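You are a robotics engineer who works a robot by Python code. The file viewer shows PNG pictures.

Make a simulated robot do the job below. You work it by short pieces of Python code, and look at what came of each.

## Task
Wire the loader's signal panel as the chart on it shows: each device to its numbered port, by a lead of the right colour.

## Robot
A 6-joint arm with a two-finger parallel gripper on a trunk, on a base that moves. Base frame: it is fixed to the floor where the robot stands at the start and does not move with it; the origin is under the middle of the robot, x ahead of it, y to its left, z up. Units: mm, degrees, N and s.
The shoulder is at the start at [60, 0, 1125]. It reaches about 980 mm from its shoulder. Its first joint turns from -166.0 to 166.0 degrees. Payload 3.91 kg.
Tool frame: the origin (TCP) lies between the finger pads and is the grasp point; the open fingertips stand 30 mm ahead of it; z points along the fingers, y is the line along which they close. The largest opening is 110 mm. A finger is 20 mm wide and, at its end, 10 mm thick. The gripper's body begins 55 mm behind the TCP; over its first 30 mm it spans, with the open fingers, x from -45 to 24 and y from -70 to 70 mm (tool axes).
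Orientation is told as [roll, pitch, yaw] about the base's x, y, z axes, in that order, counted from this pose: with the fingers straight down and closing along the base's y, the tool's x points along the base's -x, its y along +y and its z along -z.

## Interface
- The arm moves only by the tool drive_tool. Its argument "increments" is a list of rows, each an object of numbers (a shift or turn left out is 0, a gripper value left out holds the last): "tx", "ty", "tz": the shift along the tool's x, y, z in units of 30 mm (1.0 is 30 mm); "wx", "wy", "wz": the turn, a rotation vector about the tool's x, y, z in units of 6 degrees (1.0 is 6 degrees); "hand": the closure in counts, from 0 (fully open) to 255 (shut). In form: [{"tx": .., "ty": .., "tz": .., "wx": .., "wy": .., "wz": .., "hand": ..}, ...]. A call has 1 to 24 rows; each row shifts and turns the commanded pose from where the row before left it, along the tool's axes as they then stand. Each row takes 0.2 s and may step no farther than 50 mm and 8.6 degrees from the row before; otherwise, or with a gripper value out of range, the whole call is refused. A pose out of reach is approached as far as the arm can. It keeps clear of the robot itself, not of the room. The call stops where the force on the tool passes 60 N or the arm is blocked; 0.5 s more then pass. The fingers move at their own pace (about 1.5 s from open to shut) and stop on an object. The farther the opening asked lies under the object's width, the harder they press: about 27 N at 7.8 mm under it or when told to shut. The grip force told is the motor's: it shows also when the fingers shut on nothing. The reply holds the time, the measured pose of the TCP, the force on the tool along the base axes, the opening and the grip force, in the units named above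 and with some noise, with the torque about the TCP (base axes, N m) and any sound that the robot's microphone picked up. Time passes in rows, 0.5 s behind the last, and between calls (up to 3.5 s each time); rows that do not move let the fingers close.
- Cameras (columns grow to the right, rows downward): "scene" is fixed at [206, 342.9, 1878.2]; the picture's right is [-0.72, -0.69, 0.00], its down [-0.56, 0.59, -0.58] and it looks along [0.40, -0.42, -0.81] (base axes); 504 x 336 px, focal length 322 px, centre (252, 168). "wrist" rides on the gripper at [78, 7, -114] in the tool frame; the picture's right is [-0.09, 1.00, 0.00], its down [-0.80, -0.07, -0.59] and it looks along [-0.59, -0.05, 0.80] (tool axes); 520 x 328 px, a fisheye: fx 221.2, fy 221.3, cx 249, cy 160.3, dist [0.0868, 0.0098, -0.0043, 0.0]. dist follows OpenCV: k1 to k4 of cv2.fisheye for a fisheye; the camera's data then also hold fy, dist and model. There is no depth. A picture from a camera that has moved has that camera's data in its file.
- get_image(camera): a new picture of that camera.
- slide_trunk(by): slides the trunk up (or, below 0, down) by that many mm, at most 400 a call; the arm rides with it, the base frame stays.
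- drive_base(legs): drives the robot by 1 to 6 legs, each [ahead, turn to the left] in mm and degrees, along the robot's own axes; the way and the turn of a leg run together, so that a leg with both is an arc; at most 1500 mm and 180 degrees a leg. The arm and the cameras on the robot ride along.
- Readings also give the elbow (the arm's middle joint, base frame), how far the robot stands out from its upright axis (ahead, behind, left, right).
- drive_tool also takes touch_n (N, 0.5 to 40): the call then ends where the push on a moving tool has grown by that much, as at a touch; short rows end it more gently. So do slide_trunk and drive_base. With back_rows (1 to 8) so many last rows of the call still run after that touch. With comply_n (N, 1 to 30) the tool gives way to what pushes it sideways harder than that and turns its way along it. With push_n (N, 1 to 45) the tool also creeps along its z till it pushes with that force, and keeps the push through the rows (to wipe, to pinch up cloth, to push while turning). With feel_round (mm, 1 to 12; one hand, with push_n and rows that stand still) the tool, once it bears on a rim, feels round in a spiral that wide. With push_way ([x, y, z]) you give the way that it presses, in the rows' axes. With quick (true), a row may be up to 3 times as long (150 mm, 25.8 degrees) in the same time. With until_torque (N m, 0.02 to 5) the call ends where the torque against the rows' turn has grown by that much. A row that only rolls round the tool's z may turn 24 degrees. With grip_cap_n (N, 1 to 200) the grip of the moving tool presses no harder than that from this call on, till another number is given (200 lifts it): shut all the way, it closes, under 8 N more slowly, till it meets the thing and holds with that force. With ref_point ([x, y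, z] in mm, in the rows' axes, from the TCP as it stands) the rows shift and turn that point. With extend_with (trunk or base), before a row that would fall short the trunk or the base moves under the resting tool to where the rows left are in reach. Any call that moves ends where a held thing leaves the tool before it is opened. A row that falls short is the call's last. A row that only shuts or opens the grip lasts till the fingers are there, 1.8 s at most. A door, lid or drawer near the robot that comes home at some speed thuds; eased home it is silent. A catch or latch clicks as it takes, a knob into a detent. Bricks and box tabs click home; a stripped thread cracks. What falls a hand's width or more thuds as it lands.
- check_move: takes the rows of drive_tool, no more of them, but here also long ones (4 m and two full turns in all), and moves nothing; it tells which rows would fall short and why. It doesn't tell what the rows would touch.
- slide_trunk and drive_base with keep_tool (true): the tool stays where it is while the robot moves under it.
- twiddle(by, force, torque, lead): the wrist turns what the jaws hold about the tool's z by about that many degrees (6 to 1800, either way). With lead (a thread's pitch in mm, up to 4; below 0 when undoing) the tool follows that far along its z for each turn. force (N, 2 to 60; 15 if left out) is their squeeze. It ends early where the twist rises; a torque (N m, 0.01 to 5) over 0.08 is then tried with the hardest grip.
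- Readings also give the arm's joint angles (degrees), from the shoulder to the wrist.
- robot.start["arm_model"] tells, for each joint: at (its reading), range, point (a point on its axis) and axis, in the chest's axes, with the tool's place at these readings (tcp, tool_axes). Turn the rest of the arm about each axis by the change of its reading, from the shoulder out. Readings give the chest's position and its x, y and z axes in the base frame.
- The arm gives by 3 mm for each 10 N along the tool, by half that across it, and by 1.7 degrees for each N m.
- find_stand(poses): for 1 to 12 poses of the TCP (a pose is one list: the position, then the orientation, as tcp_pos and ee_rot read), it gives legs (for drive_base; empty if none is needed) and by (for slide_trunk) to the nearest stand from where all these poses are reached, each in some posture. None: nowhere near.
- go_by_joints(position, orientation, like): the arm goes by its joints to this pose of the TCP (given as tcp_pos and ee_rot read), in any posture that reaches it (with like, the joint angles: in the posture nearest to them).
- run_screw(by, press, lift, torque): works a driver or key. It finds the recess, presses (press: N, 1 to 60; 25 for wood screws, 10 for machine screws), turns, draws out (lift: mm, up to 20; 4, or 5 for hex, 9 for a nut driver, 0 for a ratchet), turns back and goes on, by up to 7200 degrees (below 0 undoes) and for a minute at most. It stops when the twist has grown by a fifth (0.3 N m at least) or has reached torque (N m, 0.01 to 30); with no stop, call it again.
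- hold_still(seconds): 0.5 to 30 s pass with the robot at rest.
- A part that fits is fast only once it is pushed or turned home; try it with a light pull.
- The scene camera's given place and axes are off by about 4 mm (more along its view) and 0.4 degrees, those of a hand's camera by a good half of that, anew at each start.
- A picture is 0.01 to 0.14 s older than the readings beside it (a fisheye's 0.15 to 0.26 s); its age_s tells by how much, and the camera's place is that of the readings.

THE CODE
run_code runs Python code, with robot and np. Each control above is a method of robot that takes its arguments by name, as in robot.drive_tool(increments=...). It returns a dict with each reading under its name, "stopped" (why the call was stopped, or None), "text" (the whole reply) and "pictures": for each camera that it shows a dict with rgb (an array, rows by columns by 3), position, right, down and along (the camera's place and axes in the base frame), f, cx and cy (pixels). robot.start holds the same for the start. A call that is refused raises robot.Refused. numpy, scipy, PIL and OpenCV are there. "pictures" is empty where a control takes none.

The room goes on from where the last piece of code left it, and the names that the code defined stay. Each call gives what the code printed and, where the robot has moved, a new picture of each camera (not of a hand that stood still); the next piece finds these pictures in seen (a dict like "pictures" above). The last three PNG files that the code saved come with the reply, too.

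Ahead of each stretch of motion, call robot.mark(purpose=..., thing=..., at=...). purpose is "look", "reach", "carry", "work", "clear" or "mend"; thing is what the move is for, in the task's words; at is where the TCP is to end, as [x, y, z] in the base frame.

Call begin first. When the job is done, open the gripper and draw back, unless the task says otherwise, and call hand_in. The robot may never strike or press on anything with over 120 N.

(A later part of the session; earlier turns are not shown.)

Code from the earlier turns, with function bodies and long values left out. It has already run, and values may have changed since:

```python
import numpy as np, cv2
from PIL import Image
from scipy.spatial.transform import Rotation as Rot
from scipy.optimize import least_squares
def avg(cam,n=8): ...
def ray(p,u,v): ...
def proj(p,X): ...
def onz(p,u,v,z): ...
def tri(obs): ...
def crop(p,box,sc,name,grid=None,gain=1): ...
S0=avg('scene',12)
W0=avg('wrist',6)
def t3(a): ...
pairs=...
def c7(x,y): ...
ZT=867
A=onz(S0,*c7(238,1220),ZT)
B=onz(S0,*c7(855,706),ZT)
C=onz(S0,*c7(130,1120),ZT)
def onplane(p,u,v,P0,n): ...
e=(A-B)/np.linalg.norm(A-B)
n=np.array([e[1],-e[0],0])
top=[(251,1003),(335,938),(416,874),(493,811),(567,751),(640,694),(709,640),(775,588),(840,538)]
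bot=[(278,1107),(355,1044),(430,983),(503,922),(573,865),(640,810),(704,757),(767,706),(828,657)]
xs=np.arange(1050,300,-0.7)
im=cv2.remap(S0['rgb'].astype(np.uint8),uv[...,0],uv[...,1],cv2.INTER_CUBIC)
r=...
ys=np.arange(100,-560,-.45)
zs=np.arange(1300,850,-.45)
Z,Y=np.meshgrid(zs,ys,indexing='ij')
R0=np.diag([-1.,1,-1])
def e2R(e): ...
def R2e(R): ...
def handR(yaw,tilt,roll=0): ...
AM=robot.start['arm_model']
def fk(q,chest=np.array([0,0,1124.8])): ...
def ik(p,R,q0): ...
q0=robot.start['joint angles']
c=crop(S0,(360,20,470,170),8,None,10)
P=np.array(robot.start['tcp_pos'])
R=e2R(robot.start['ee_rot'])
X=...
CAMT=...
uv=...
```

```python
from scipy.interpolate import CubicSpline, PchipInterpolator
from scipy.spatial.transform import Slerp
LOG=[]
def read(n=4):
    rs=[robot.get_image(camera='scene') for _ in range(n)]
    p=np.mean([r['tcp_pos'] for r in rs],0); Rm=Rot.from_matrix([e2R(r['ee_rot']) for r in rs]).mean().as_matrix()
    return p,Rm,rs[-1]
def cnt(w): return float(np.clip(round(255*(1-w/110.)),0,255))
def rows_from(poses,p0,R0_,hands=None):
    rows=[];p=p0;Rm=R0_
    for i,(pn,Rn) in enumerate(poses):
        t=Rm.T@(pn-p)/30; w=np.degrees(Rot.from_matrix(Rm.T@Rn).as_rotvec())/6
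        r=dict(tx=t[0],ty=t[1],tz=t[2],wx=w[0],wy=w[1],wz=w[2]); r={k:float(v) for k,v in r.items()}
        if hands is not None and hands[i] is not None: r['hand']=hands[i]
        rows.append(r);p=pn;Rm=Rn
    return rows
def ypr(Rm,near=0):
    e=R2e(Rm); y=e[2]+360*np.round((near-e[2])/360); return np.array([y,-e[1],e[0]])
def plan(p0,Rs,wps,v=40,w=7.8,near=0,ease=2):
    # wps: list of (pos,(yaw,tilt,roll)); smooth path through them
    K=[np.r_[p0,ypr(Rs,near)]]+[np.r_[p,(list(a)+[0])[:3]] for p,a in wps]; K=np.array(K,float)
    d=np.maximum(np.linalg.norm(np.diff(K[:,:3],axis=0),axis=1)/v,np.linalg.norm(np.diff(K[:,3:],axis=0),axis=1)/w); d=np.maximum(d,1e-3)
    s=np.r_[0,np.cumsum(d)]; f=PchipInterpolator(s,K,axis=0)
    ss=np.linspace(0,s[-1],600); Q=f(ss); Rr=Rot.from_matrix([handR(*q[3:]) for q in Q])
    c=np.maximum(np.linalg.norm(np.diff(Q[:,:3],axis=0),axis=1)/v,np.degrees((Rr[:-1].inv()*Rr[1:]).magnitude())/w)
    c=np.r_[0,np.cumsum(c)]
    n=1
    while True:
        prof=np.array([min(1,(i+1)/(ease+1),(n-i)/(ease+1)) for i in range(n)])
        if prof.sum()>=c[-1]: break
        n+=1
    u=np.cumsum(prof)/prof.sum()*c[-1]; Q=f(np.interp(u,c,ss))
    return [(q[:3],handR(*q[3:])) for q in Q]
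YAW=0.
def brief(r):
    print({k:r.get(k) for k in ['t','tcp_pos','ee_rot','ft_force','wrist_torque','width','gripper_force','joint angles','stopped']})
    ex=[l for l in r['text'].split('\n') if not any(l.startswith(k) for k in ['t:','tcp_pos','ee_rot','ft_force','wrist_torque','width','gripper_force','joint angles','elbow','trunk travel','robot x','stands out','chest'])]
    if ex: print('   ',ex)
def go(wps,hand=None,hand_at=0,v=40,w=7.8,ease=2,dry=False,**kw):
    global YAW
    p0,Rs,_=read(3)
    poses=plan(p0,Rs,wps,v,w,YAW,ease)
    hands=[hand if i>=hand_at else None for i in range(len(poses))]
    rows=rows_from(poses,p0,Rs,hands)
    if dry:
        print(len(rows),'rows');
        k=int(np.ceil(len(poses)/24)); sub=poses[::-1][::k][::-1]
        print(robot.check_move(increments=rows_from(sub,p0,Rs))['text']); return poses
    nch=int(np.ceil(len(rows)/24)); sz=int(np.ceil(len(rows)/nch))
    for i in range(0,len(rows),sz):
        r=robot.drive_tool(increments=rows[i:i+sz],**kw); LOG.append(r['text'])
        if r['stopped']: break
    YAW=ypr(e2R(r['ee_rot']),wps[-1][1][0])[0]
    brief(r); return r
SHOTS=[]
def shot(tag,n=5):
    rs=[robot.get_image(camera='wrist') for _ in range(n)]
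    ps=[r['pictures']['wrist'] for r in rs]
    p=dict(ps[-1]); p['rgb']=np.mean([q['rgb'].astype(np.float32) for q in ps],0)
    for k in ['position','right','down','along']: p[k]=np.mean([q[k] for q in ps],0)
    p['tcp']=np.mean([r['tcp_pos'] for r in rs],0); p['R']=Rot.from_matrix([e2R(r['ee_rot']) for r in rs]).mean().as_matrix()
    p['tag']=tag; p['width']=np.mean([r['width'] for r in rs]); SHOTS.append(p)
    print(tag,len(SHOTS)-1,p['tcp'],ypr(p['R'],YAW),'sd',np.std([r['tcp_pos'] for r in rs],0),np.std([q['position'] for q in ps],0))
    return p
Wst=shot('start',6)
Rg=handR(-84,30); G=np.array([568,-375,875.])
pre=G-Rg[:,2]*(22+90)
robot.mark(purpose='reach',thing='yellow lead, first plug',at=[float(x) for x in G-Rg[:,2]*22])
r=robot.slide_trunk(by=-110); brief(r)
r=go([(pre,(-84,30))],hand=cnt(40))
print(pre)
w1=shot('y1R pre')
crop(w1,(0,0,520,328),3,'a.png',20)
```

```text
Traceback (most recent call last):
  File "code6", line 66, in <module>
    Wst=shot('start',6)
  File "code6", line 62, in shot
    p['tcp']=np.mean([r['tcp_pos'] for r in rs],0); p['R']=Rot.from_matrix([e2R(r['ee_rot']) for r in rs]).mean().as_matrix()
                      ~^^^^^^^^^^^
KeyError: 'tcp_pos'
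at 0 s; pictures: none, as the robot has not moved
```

```python
rs=[robot.get_image(camera='wrist') for _ in range(5)]
print(rs[0].keys(), rs[0]['text'])
for r in rs: 
    p=r['pictures']['wrist']; print(p['position'],np.round(p['along'],4).tolist(),p['age_s'],p['rgb'][100:103,200,0])
print([m for m in dir(robot) if not m.startswith('_')])
print(robot.check_move(increments=[{'tz':0.0}]))
```

```text
dict_keys(['stopped', 'text', 'taken', 'pictures']) taken
[ 227.7 -292.8 1422.8] [0.5923, -0.0513, -0.8041] 0.231 [188 189 187]
[ 227.7 -292.8 1422.8] [0.5923, -0.0513, -0.8041] 0.231 [186 185 185]
[ 227.7 -292.8 1422.8] [0.5923, -0.0513, -0.8041] 0.231 [189 189 189]
[ 227.7 -292.8 1422.8] [0.5923, -0.0513, -0.8041] 0.231 [182 180 181]
[ 227.7 -292.8 1422.8] [0.5923, -0.0513, -0.8041] 0.231 [205 205 205]
['Refused', 'start']
{'stopped': None, 'text': 'every row is in reach', 'every row is in reach': '', 'pictures': {}}
at 0 s; pictures: scene, wrist
```

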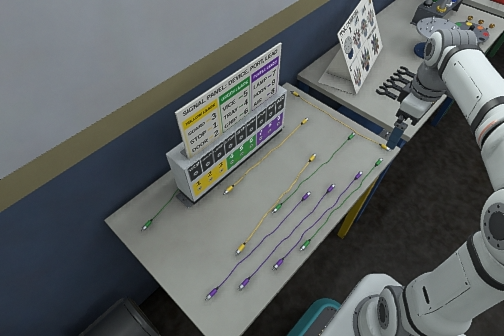

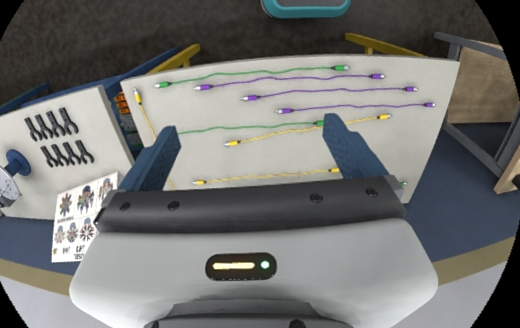

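```python
LAST=robot.start; HIST=[]
def note(r):
    global LAST
    LAST=r; LOG.append(r['text']); HIST.append({k:v for k,v in r.items() if k!='pictures'}); return r
def read(n=1): return np.array(LAST['tcp_pos'],float),e2R(LAST['ee_rot']),LAST
def go(wps,hand=None,hand_at=0,v=40,w=7.8,ease=2,dry=False,start=None,**kw):
    global YAW
    p0,Rs=start if start is not None else read()[:2]
    poses=plan(p0,Rs,wps,v,w,YAW,ease)
    hands=[hand if i>=hand_at else None for i in range(len(poses))]
    rows=rows_from(poses,p0,Rs,hands)
    if dry:
        k=int(np.ceil(len(poses)/24)); sub=poses[::-1][::k][::-1]
        print(len(rows),'rows',robot.check_move(increments=rows_from(sub,p0,Rs))['text']); return poses
    nch=int(np.ceil(len(rows)/24)); sz=int(np.ceil(len(rows)/nch))
    for i in range(0,len(rows),sz):
        r=note(robot.drive_tool(increments=rows[i:i+sz],**kw))
        if r['stopped']: break
    YAW=ypr(e2R(r['ee_rot']),wps[-1][1][0])[0]
    brief(r); return r
def shot(tag,n=5):
    ps=[robot.get_image(camera='wrist')['pictures']['wrist'] for _ in range(n)]
    p=dict(ps[-1]); p['rgb']=np.mean([q['rgb'].astype(np.float32) for q in ps],0)
    for k in ['position','right','down','along']: p[k]=np.mean([q[k] for q in ps],0)
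    p['tcp'],p['R'],_=read()
    p['tag']=tag; p['width']=LAST['width']; SHOTS.append(p)
    print(tag,len(SHOTS)-1,p['tcp'],ypr(p['R'],YAW),'cam in tool',p['R'].T@(p['position']-p['tcp']),np.round(p['R'].T@p['along'],4).tolist(),'sd',np.std([q['position'] for q in ps],0))
    return p
Wst=shot('start',6)
Rg=handR(-84,30); G=np.array([568,-375,875.])
pre=G-Rg[:,2]*(22+90)
robot.mark(purpose='reach',thing='yellow lead, first plug',at=[float(x) for x in G-Rg[:,2]*22])
r=note(robot.slide_trunk(by=-110)); brief(r)
r=go([(pre,(-84,30))],hand=cnt(40))
print(pre, list(r['pictures'].keys()))
w1=shot('y1R pre')
crop(w1,(0,0,520,328),3,'a.png',20)
```

```text
start 0 [ 305.6 -301.  1308.3] [0.  0.1 0. ] cam in tool [  77.7     8.2  -114.64] [-0.5909, -0.0513, 0.8051] sd [0. 0. 0.]
{'t': 1.9, 'tcp_pos': [306.3, -301.8, 1199.5], 'ee_rot': [0.0, -0.1, 0.0], 'ft_force': [-0.9, 0.4, -0.3], 'wrist_torque': [0.01, 0.0, 0.0], 'width': 110.1, 'gripper_force': 0.1, 'joint angles': [50.7, -3.0, 0.0, 100.8, 0.0, 82.2, -50.7], 'stopped': None}
{'t': 5.2, 'tcp_pos': [563.4, -318.1, 970.6], 'ee_rot': [0.0, -30.0, -84.0], 'ft_force': [0.0, -0.1, -0.2], 'wrist_torque': [0.0, -0.01, -0.01], 'width': 39.9, 'gripper_force': 0.0, 'joint angles': [23.8, 28.5, 0.0, 100.0, -39.5, 42.9, 87.8], 'stopped': None}
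    ["joints allow a turn about the tool's z of: [80.0, -260.0]"]
[ 562.15 -319.31  971.99] []
y1R pre 1 [ 563.4 -318.1  970.6] [-84.  30.  -0.] cam in tool [  77.85    6.28 -114.81] [-0.5896, -0.0527, 0.806] sd [0. 0. 0.]
at 5 s; pictures: scene, wrist, a.png
```

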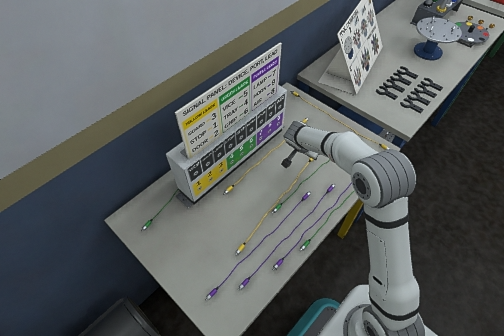

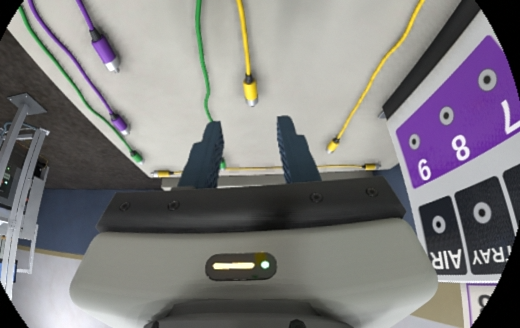

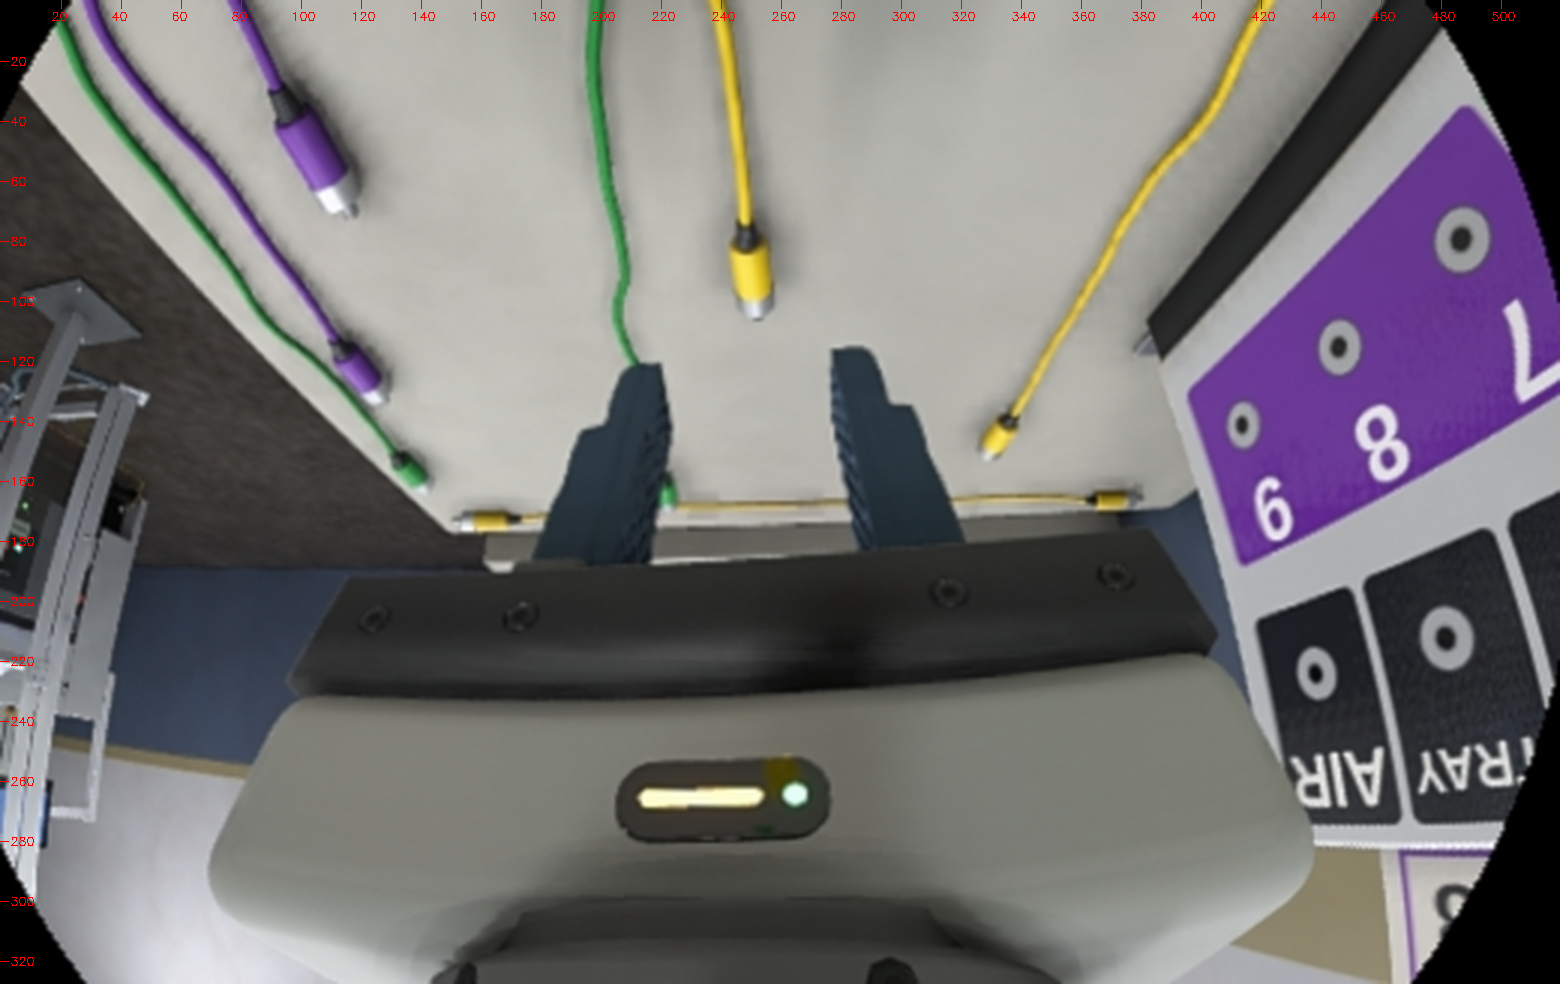

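```python
a=crop(w1,(225,60,275,120),14,None,10); b=crop(w1,(80,20,130,80),14,None,10)
Image.fromarray(np.hstack([a,b])).save('a.png')
a=crop(w1,(140,140,230,185),10,None,10); b=crop(w1,(310,130,400,175),10,None,10)
Image.fromarray(np.vstack([a,b])).save('b.png')
def colmask(rgb,col):
    r,g,b=[rgb[...,i].astype(float) for i in range(3)]; s=r+g+b+1
    if col=='y': return ((r+g)/2-b)/(s/3+20)
    if col=='g': return (g-(r+b)/2)/(s/3+20)
    if col=='p': return ((r+b)/2-g)/(s/3+20)
m=np.stack([colmask(w1['rgb'],c) for c in 'ygp'],-1)
crop(np.clip(m*255,0,255),(0,0,520,328),3,'c.png',20)
```

```text
at 5 s; pictures: a.png, b.png, c.png
```

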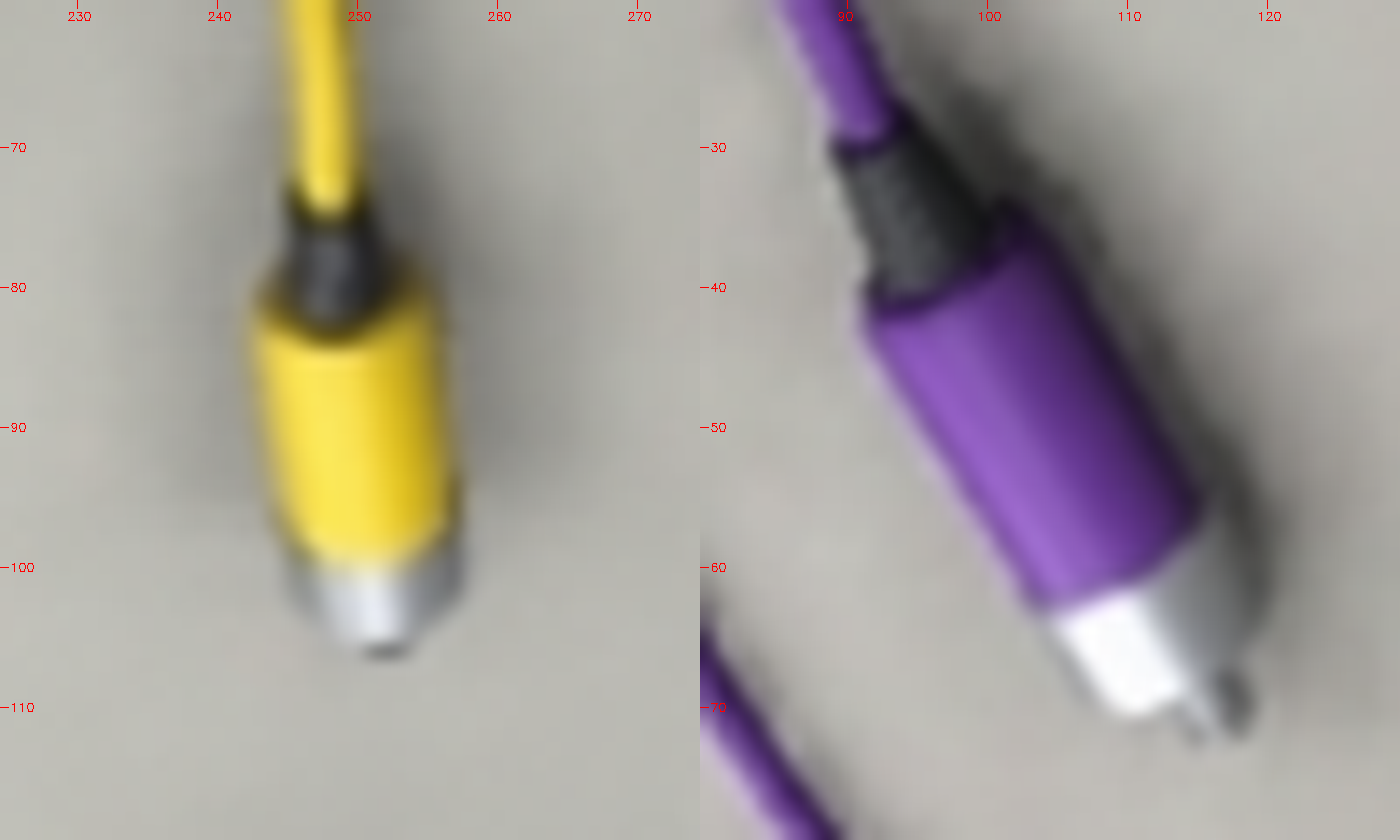

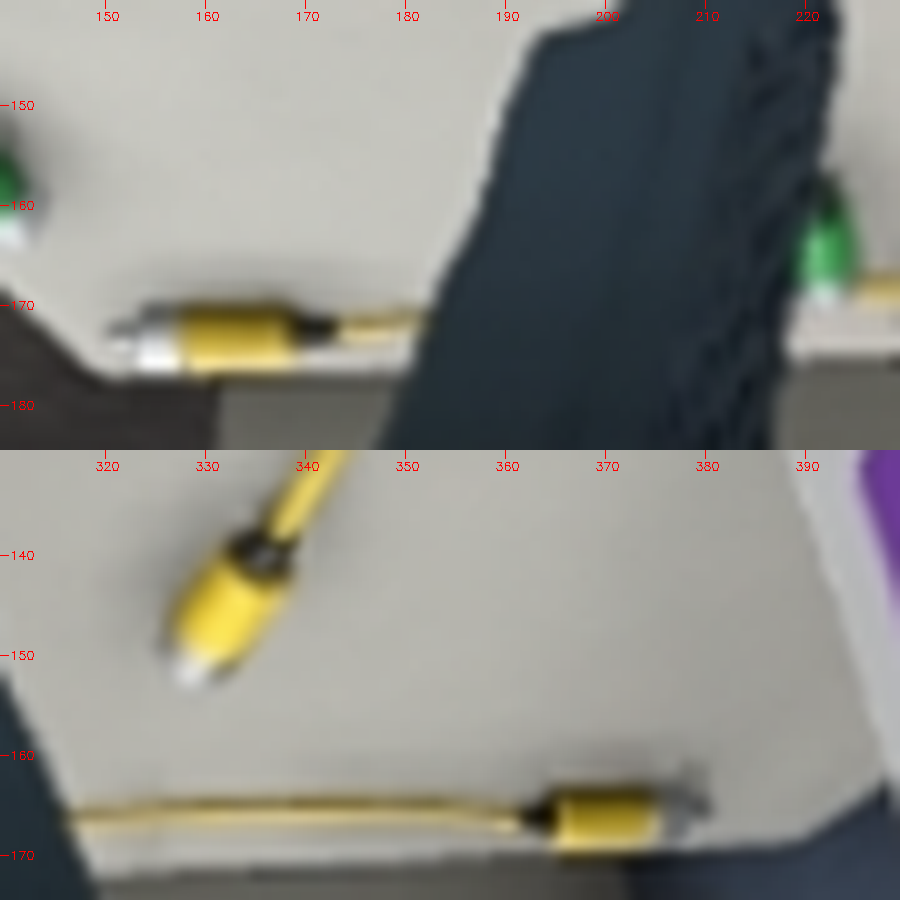

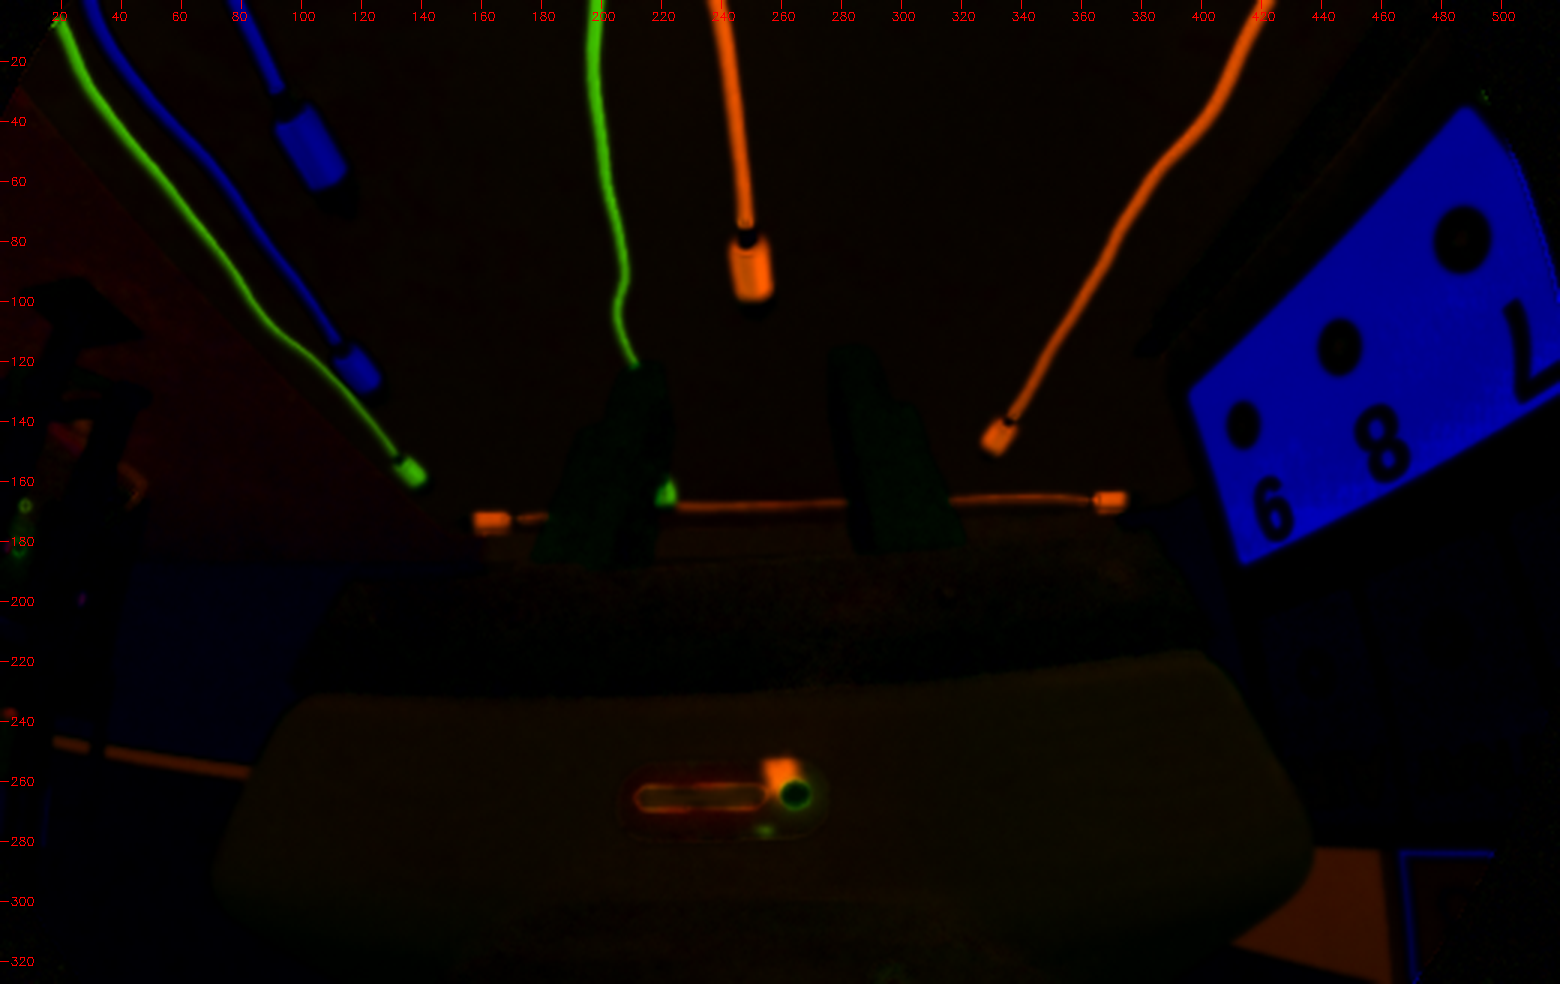

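```python
from scipy import ndimage as ndi
def blob(p,col,uv,rad,op=1):
    m=colmask(p['rgb'],col); sc=4
    x0,y0=int(uv[0]-rad),int(uv[1]-rad); x0=max(x0,0);y0=max(y0,0)
    c=cv2.resize(m[y0:y0+2*rad+1,x0:x0+2*rad+1].astype(np.float32),None,fx=sc,fy=sc,interpolation=cv2.INTER_CUBIC)
    b=c>0.5*np.percentile(c,98)
    b=cv2.morphologyEx(b.astype(np.uint8),cv2.MORPH_OPEN,cv2.getStructuringElement(cv2.MORPH_ELLIPSE,(int(op*sc)|1,)*2))
    l,n=ndi.label(b); cs=np.array(ndi.center_of_mass(b,l,range(1,n+1)))[:,::-1]; cs=(cs+.5)/sc-.5+[x0,y0]
    return cs[np.argmin(np.linalg.norm(cs-uv,axis=1))]
obs={}
def add(name,p,uv): obs.setdefault(name,[]).append((p,float(uv[0]),float(uv[1])))
for k,(a,b) in pairs.items():
    if k=='corner': continue
    add(k,S0,blob(S0,k[0],t3(a),7,2)); add(k,W0,blob(W0,k[0],t3(b),9,3))
add('y3F',S0,blob(S0,'y',t3((884,283)),7,2))
for k,uv,rad,op in [('y1R',(249.5,89),16,7),('p2R',(103,49),20,8),('p1R',(118.5,122),12,5),('g1R',(136,157),9,4),('y3N',(163,173),9,4),('y3F',(369.5,166.5),9,4),('y2R',(332,145),10,5)]:
    add(k,w1,blob(w1,k[0],np.array(uv),rad,op))
def hole(p,uv,rad=3):
    g=p['rgb'].mean(-1); sc=8; x0,y0=int(round(uv[0]))-rad-2,int(round(uv[1]))-rad-2; n=2*rad+5
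    c=cv2.resize(g[y0:y0+n,x0:x0+n].astype(np.float32),None,fx=sc,fy=sc,interpolation=cv2.INTER_CUBIC)
    yy,xx=np.mgrid[:n*sc,:n*sc]; X=(xx+.5)/sc-.5+x0; Y=(yy+.5)/sc-.5+y0
    near=np.hypot(X-uv[0],Y-uv[1])<rad
    i=np.argmin(np.where(near,c,1e9)); lo=c.flat[i]; hi=np.percentile(c,85); th=(lo+hi)/2
    l,_=ndi.label(c<th); b=l==l.flat[i]; wgt=b*(th-c)
    return np.array([(X*wgt).sum()/wgt.sum(),(Y*wgt).sum()/wgt.sum()])
for k,uv,s in [('P7',(1461,240),bot[6]),('P8',(1339,347),bot[7]),('P9',(1242,425),bot[8]),('D9',(1316,673),top[8]),('D8',(1446,638),top[7])]:
    add(k,w1,hole(w1,t3(uv),4)); add(k,S0,c7(*s))
def adj(p,x):
    Rc=np.stack([p['right'],p['down'],p['along']],1); Rn=Rc@Rot.from_rotvec(np.radians(x[3:6])).as_matrix()
    q=dict(p); q['position']=p['position']+Rc@x[:3]; q['right'],q['down'],q['along']=Rn.T; return q
def bundle(obs,extra=None):
    names=[k for k in obs if len(obs[k])>1]; X0=np.array([tri(obs[k])[0] for k in names])
    def f(x):
        res=[x[:3]/2,x[3:6]/.25,x[6:9]/np.array([4,4,6]),x[9:12]/.4]; X=x[12:].reshape(-1,3); cache={}
        for k,Xk in zip(names,X):
            for p,u,v in obs[k]:
                if id(p) not in cache: cache[id(p)]=adj(p,x[:6] if p.get('model')=='fisheye' else x[6:12])
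                res.append((proj(cache[id(p)],Xk)-[u,v])/(.3 if p.get('model')=='fisheye' else .4))
        if extra: res.append(extra(dict(zip(names,X))))
        return np.concatenate(res)
    r=least_squares(f,np.r_[np.zeros(12),X0.ravel()],loss='soft_l1')
    C=np.linalg.inv(r.jac.T@r.jac)
    print('wrist',r.x[:6],'+-',np.sqrt(np.diag(C))[:6],'scene',r.x[6:12],'rms',np.sqrt(np.mean(r.fun**2)))
    return r.x[:6],r.x[6:12],dict(zip(names,r.x[12:].reshape(-1,3)))
def flat(X):
    z=np.array([X[k][2] for k in X if k[0] in 'ygp']); return (z-z.mean())/.3
xw,xs_,PT=bundle(obs,flat)
for k in PT: print(k,PT[k])
```

```text
wrist [-2.64 -1.31 -2.83  0.03 -0.23  0.  ] +- [1.66 2.29 2.41 0.14 0.19 0.16] scene [-1.2   1.25 -4.76 -0.14  0.11  0.22] rms 0.5840761294168311
g1R [ 366.19 -535.67  865.77]
g1L [361.89 -77.96 865.83]
p1R [ 388.46 -426.46  865.78]
p1L [384.69  31.3  865.8 ]
p2R [ 430.75 -306.15  865.68]
p2L [420.33 151.48 865.79]
p3R [ 475.36 -216.64  865.78]
p3L [470.12 240.68 865.79]
y1R [ 566.59 -374.8   865.84]
y1L [508.18  79.57 865.8 ]
y2R [ 710.85 -509.23  865.88]
y2L [699.94 -52.41 865.81]
y3N [ 389.91 -620.58  865.77]
y3F [ 846.06 -616.34  865.74]
P7 [ 746.57 -267.35  932.92]
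P8 [ 746.24 -319.29  933.17]
P9 [ 745.87 -371.11  933.26]
D9 [ 745.98 -370.98 1025.71]
D8 [ 746.06 -319.14 1025.75]
at 5 s; pictures: none, as the robot has not moved
```

```python
from scipy.optimize import minimize
PL=dict(L=25.,r=7.4,col=10.,pin=8.,rp=2.5,boot=11.,rb1=4.8,rb0=3.2)
TH=np.linspace(0,2*np.pi,32,endpoint=False)
def axis(yaw,pitch=0):
    y,p=np.radians([yaw,pitch]); return np.array([np.cos(y)*np.cos(p),np.sin(y)*np.cos(p),np.sin(p)])
def frustum(c,a,s0,r0,s1,r1):
    u=np.cross(a,[0,0,1.]); 
    if np.linalg.norm(u)<1e-3: u=np.array([0,1.,0])
    u/=np.linalg.norm(u); v=np.cross(a,u); ring=np.outer(np.cos(TH),u)+np.outer(np.sin(TH),v)
    return np.vstack([c+a*s0+ring*r0,c+a*s1+ring*r1])
def parts(c,a,D=None):
    D=D or PL; h=D['L']/2
    return [('boot',frustum(c,a,-h-D['boot'],D['rb0'],-h,D['rb1'])),('body',frustum(c,a,-h,D['r'],h,D['r'])),
            ('col',frustum(c,a,h,D['r'],h+D['col'],D['r'])),('pin',frustum(c,a,h+D['col'],D['rp'],h+D['col']+D['pin'],D['rp']))]
def render(p,c,a,box,D=None,ss=8):
    x0,y0,x1,y1=box; im=np.zeros(((y1-y0)*ss,(x1-x0)*ss),np.uint8); ps=parts(c,a,D)
    if (p['position']-c)@a<0: ps=ps[::-1]
    for nm,Pn in ps:
        uv=(proj(p,Pn)-[x0,y0]+.5)*ss-.5; hull=cv2.convexHull(np.round(uv*16).astype(np.int32))
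        cv2.fillConvexPoly(im,hull,255 if nm=='body' else 0,cv2.LINE_8,4)
    im=cv2.resize(im.astype(np.float32)/255,(x1-x0,y1-y0),interpolation=cv2.INTER_AREA)
    return cv2.GaussianBlur(im,(0,0),.8)
def overlay(p,c,a,sc=12,D=None,pad=12,gain=1,extra=None):
    uv=np.vstack([proj(p,Pn) for _,Pn in parts(c,a,D)]); x0,y0=np.maximum(uv.min(0).astype(int)-pad,0); x1,y1=np.minimum(uv.max(0).astype(int)+pad,[p['rgb'].shape[1],p['rgb'].shape[0]])
    im=crop(p,(x0,y0,x1,y1),sc,None,10,gain); raw=im.copy()
    for nm,Pn in parts(c,a,D):
        hull=cv2.convexHull(np.round(((proj(p,Pn)-[x0,y0]+.5)*sc-.5)).astype(np.int32)); cv2.polylines(im,[hull],True,(255,0,0),1)
    for X in (extra or []):
        u=((proj(p,X)-[x0,y0]+.5)*sc-.5).astype(int); cv2.drawMarker(im,(int(u[0]),int(u[1])),(0,255,255),cv2.MARKER_CROSS,12,1)
    return np.hstack([raw,im])
def prep(p,col,c,a):
    h=PL['L']/2; uv=proj(p,frustum(c,a,-h-3,PL['r']+3.5,h+5,PL['r']+3.5)); x0,y0=np.maximum(uv.min(0).astype(int)-1,0); x1,y1=np.minimum(uv.max(0).astype(int)+2,[p['rgb'].shape[1],p['rgb'].shape[0]])
    m=colmask(p['rgb'][y0:y1,x0:x1],col); W=np.zeros(m.shape,np.uint8); cv2.fillConvexPoly(W,cv2.convexHull(np.round(uv-[x0,y0]).astype(np.int32)),1)
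    hi=np.percentile(m[W>0],70); lo=np.percentile(m[W>0],10)
    return (x0,y0,x1,y1),np.clip((m-lo)/(hi-lo),0,1),W.astype(float)
def fitplug(views,col,c,yaw,pitch=0,free=('x','y','yaw'),it=3):
    v=dict(x=c[0],y=c[1],z=c[2],yaw=yaw,pitch=pitch,L=PL['L'],r=PL['r'])
    for _ in range(it):
        pr=[prep(p,col,np.array([v['x'],v['y'],v['z']]),axis(v['yaw'],v['pitch'])) for p in views]
        def f(x):
            u=dict(v); u.update(zip(free,x)); D=dict(PL,L=u['L'],r=u['r']); cc=np.array([u['x'],u['y'],u['z']]); a=axis(u['yaw'],u['pitch'])
            return np.concatenate([((render(p,cc,a,b,D)-m)*W).ravel() for p,(b,m,W) in zip(views,pr)])
        st=np.array([1.0 if k in('yaw','pitch') else .3 for k in free])
        def J(x): return np.stack([(f(x+d)-f(x-d))/(2*s) for d,s in zip(np.diag(st),st)],1)
        r=least_squares(f,[v[k] for k in free],J,max_nfev=15); v.update(zip(free,r.x))
    v['rms']=float(np.sqrt(np.sum(r.fun**2)/sum(W.sum() for _,_,W in pr)))
    return {k:round(float(x),2) for k,x in v.items()}
def cv_(v): return np.array([v['x'],v['y'],v['z']]),axis(v['yaw'],v['pitch'])
w1a=adj(w1,xw); ims=[]
for k,yaw in [('y1R',-84),('p2R',-88)]:
    v=fitplug([w1a],k[0],PT[k],yaw,free=('x','y','yaw','L','r')); print(k,v)
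    Image.fromarray(overlay(w1a,*cv_(v),D=dict(PL,L=v['L'],r=v['r']))).save(k+'.png')
```

```text
y1R {'x': 565.95, 'y': -370.28, 'z': 865.84, 'yaw': -83.1, 'pitch': 0.0, 'L': 25.99, 'r': 7.16, 'rms': 0.23}
p2R {'x': 430.76, 'y': -303.93, 'z': 865.68, 'yaw': -88.57, 'pitch': 0.0, 'L': 25.15, 'r': 6.77, 'rms': 0.08}
at 5 s; pictures: y1R.png, p2R.png
```

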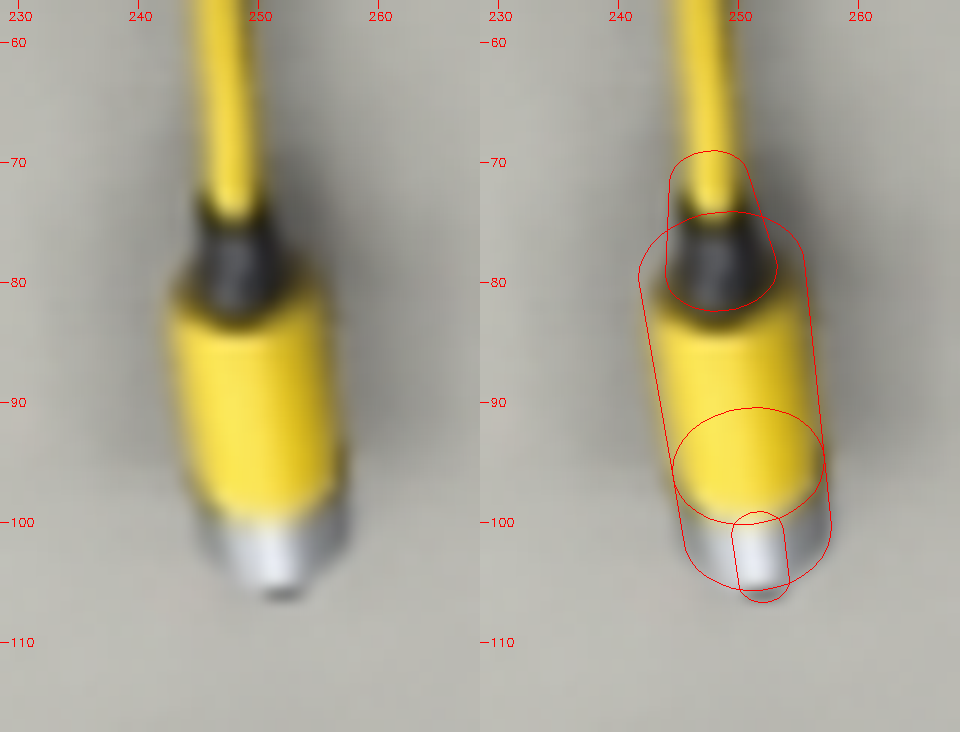

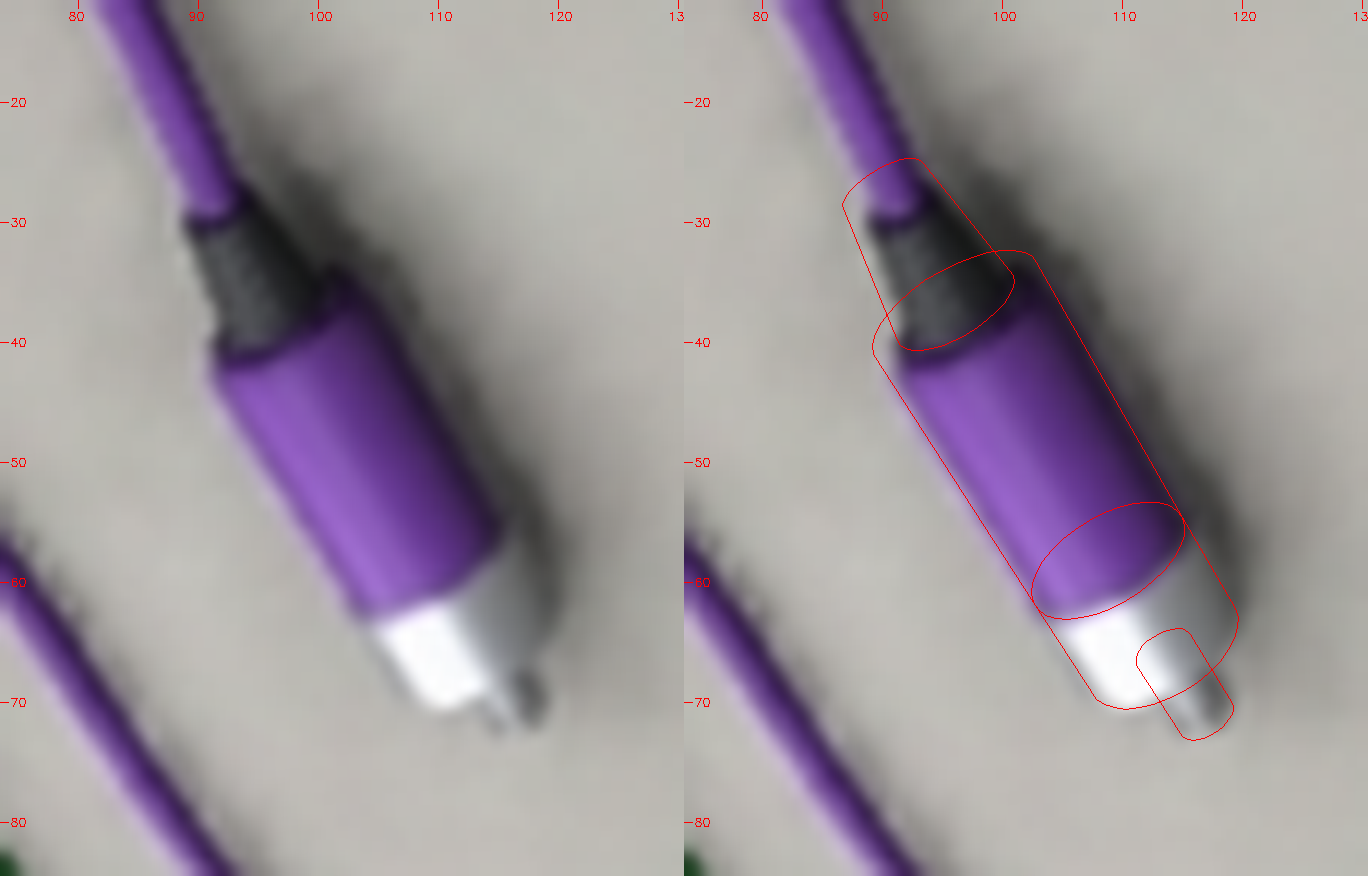

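```python
CT=np.array([2.6,0,26.6])
C=np.array([566.2,-372.5,864.5]); Rg=handR(-83.3,25)
Tg=C-Rg@CT
r=go([(Tg-Rg[:,2]*26,(-83.3,25))],hand=cnt(34),v=30)
print(Tg-Rg[:,2]*26)
w2=shot('y1R near')
crop(w2,(0,0,520,328),3,'a.png',20)
crop(w2,(205,70,295,160),12,'b.png',10,1.3)
```

```text
{'t': 6.5, 'tcp_pos': [564.4, -352.9, 911.2], 'ee_rot': [-0.2, -24.9, -83.3], 'ft_force': [0.2, -0.4, 0.5], 'wrist_torque': [0.01, 0.0, 0.0], 'width': 33.8, 'gripper_force': 0.0, 'joint angles': [28.4, 35.4, 0.0, 97.0, -34.3, 37.9, 80.7], 'stopped': None}
    ["joints allow a turn about the tool's z of: [90.0, -250.0]"]
[ 563.88 -352.76  913.27]
y1R near 2 [ 564.4 -352.9  911.2] [-83.3  24.9  -0.2] cam in tool [  77.96    5.74 -114.93] [-0.593, -0.0516, 0.8036] sd [0. 0. 0.]
at 7 s; pictures: scene, wrist, a.png, b.png
```

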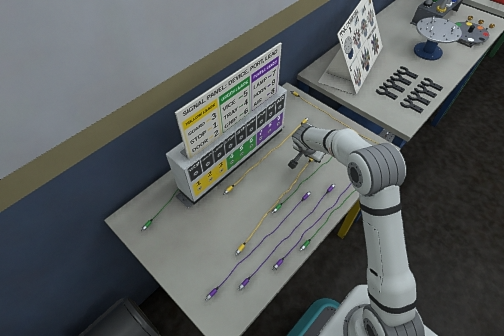

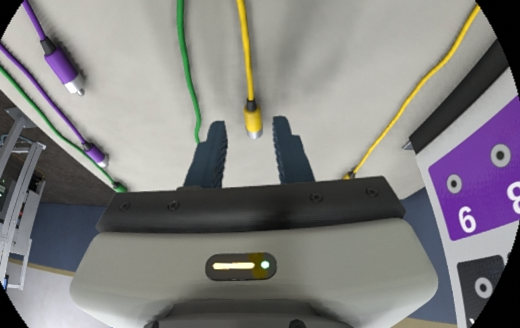

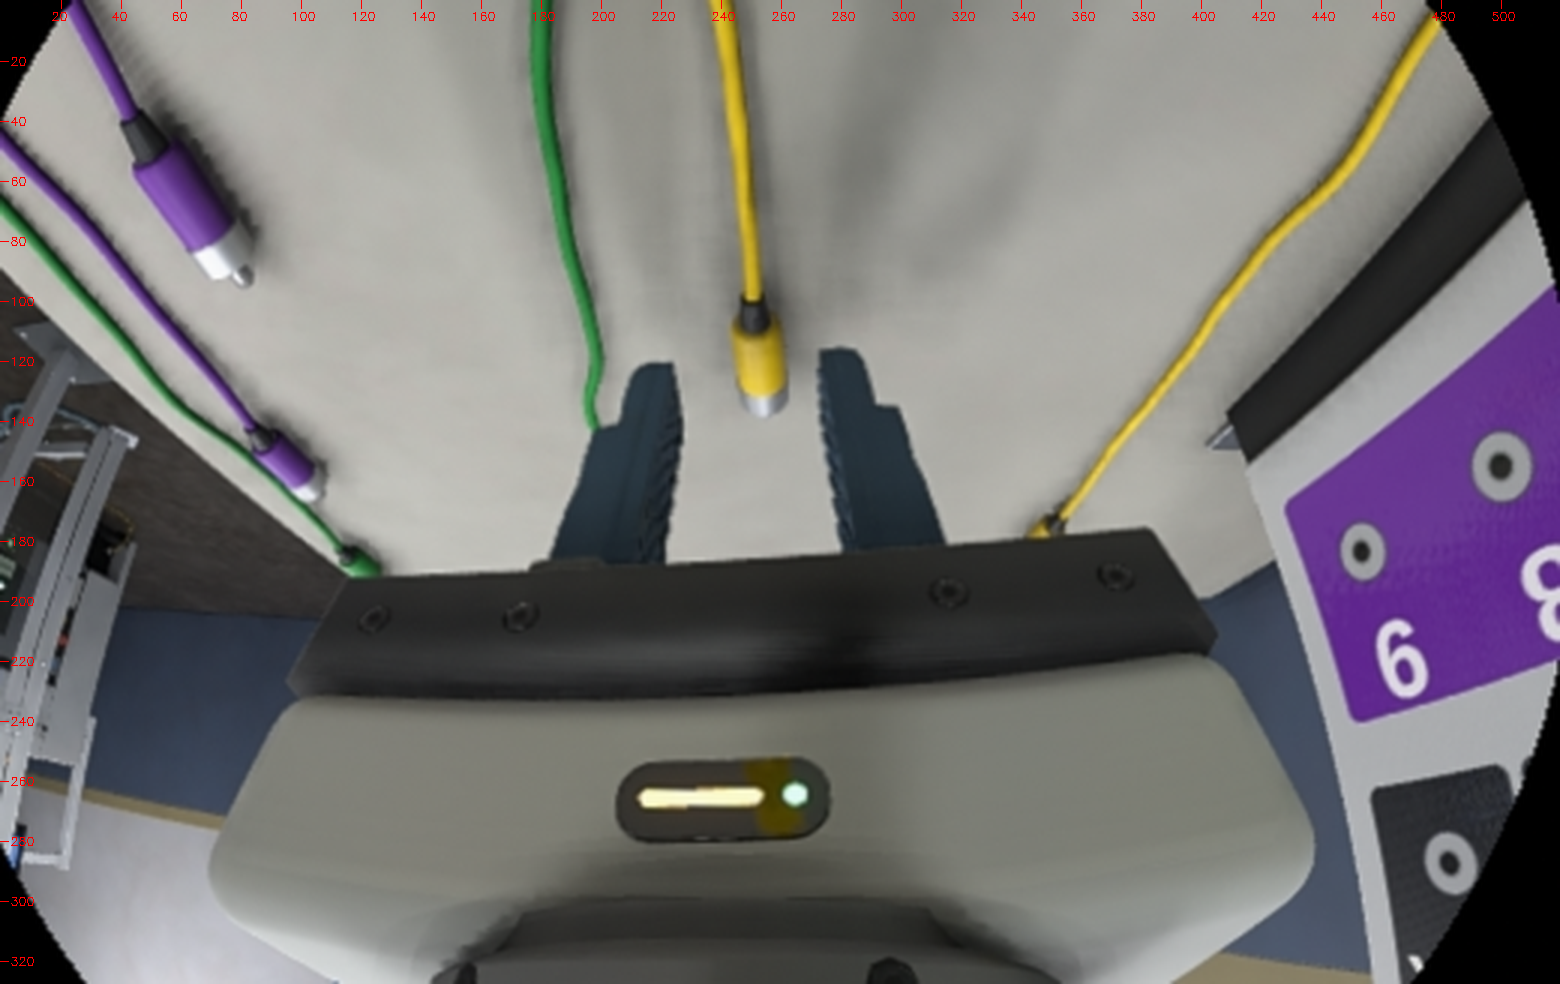

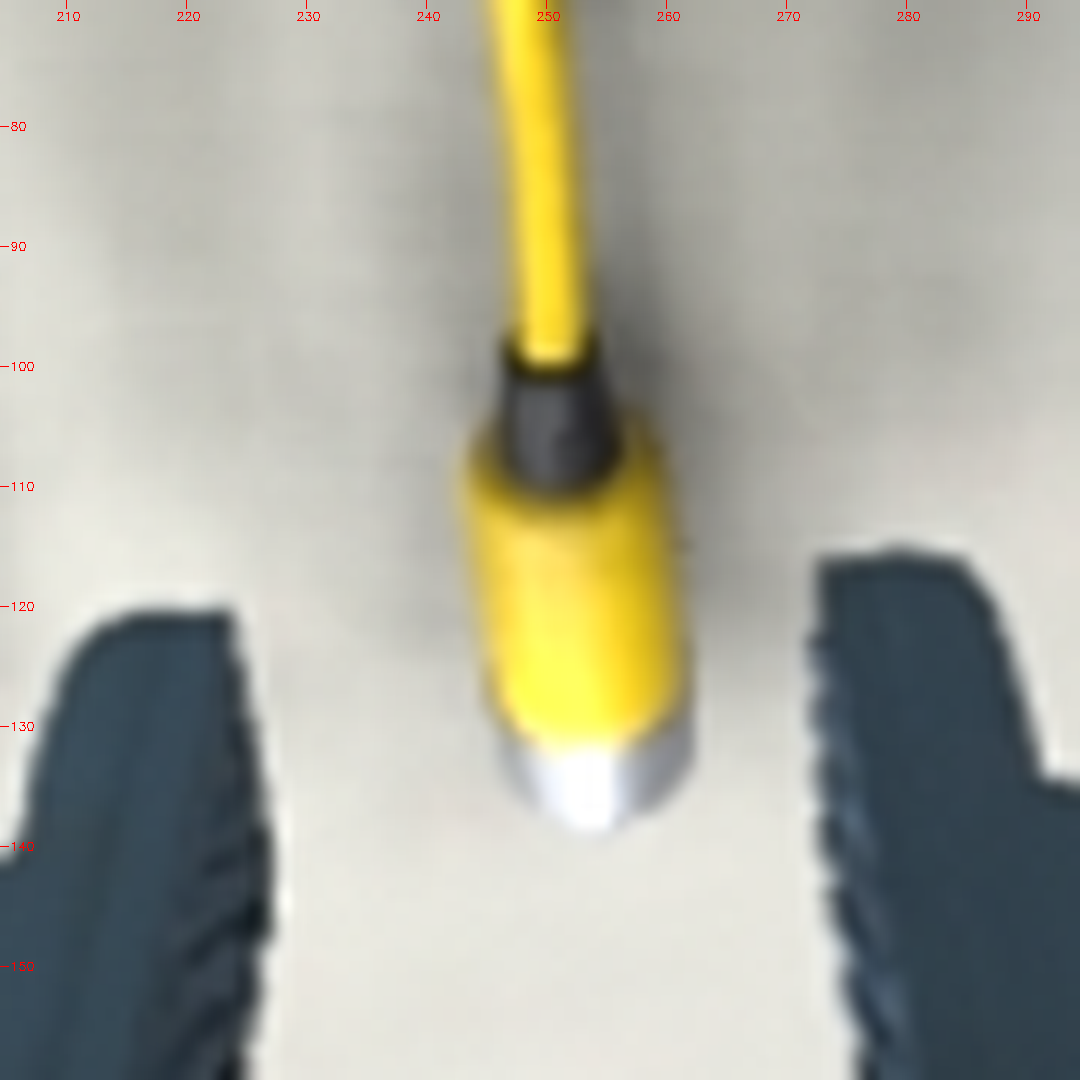

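```python
def mount():
    t=np.mean([p['R'].T@(p['position']-p['tcp']) for p in SHOTS],0)
    Rm=Rot.from_matrix([p['R'].T@np.stack([p['right'],p['down'],p['along']],1) for p in SHOTS]).mean().as_matrix()
    return t,Rm
MT,MR=mount(); print(MT,np.round(MR.T,4).tolist())
for k,uv in [('P8',(1500,467)),('P9',(1361,551)),('D9',(1449,863))]: add(k,w2,hole(w2,t3(uv),5))
ims=[crop(W0,(165,115,185,135),16,None,5),crop(W0,(315,105,335,125),16,None,5),crop(w1,(210,111,230,131),16,None,5),crop(w1,(268,106,288,126),16,None,5)]
ims2=[crop(W0,(170,135,190,155),16,None,5),crop(W0,(312,125,332,145),16,None,5),crop(w2,(214,111,234,131),16,None,5),crop(w2,(263,106,283,126),16,None,5)]
Image.fromarray(np.vstack([np.hstack(ims),np.hstack(ims2)])).save('a.png')
PL.update(L=24,r=6.7)
for k,yaw in [('y1R',-83.3),('p2R',-88.5),('p1R',-88)]:
    vs=[adj(p,xw) for p in (w1,w2)]
    v=fitplug(vs,k[0],PT[k],yaw,free=('x','y','z','yaw','L','r')); print(k,v)
    v=fitplug(vs,k[0],PT[k],yaw,free=('x','y','z','yaw')); print(k,v)
    if k!='p1R': Image.fromarray(np.hstack([overlay(vs[1],*cv_(v))])).save(k+'.png')
```

```text
[  77.84    6.74 -114.79] [[-0.0877, 0.9961, -0.0003], [-0.8018, -0.0708, -0.5934], [-0.5912, -0.0518, 0.8049]]
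y1R {'x': 566.13, 'y': -380.53, 'z': 856.99, 'yaw': -82.83, 'pitch': 0.0, 'L': 26.57, 'r': 7.26, 'rms': 0.22}
y1R {'x': 564.85, 'y': -364.73, 'z': 870.2, 'yaw': -82.74, 'pitch': 0.0, 'L': 24.0, 'r': 6.7, 'rms': 0.25}
p2R {'x': 427.62, 'y': -307.34, 'z': 861.68, 'yaw': -88.27, 'pitch': 0.0, 'L': 25.05, 'r': 6.74, 'rms': 0.08}
p2R {'x': 428.75, 'y': -306.55, 'z': 862.91, 'yaw': -87.56, 'pitch': 0.0, 'L': 24.0, 'r': 6.7, 'rms': 0.09}
p1R {'x': 378.92, 'y': -435.54, 'z': 856.46, 'yaw': -88.75, 'pitch': 0.0, 'L': 28.42, 'r': 7.2, 'rms': 0.21}
p1R {'x': 383.28, 'y': -430.64, 'z': 860.07, 'yaw': -80.23, 'pitch': 0.0, 'L': 24.0, 'r': 6.7, 'rms': 0.28}
at 7 s; pictures: a.png, y1R.png, p2R.png
```

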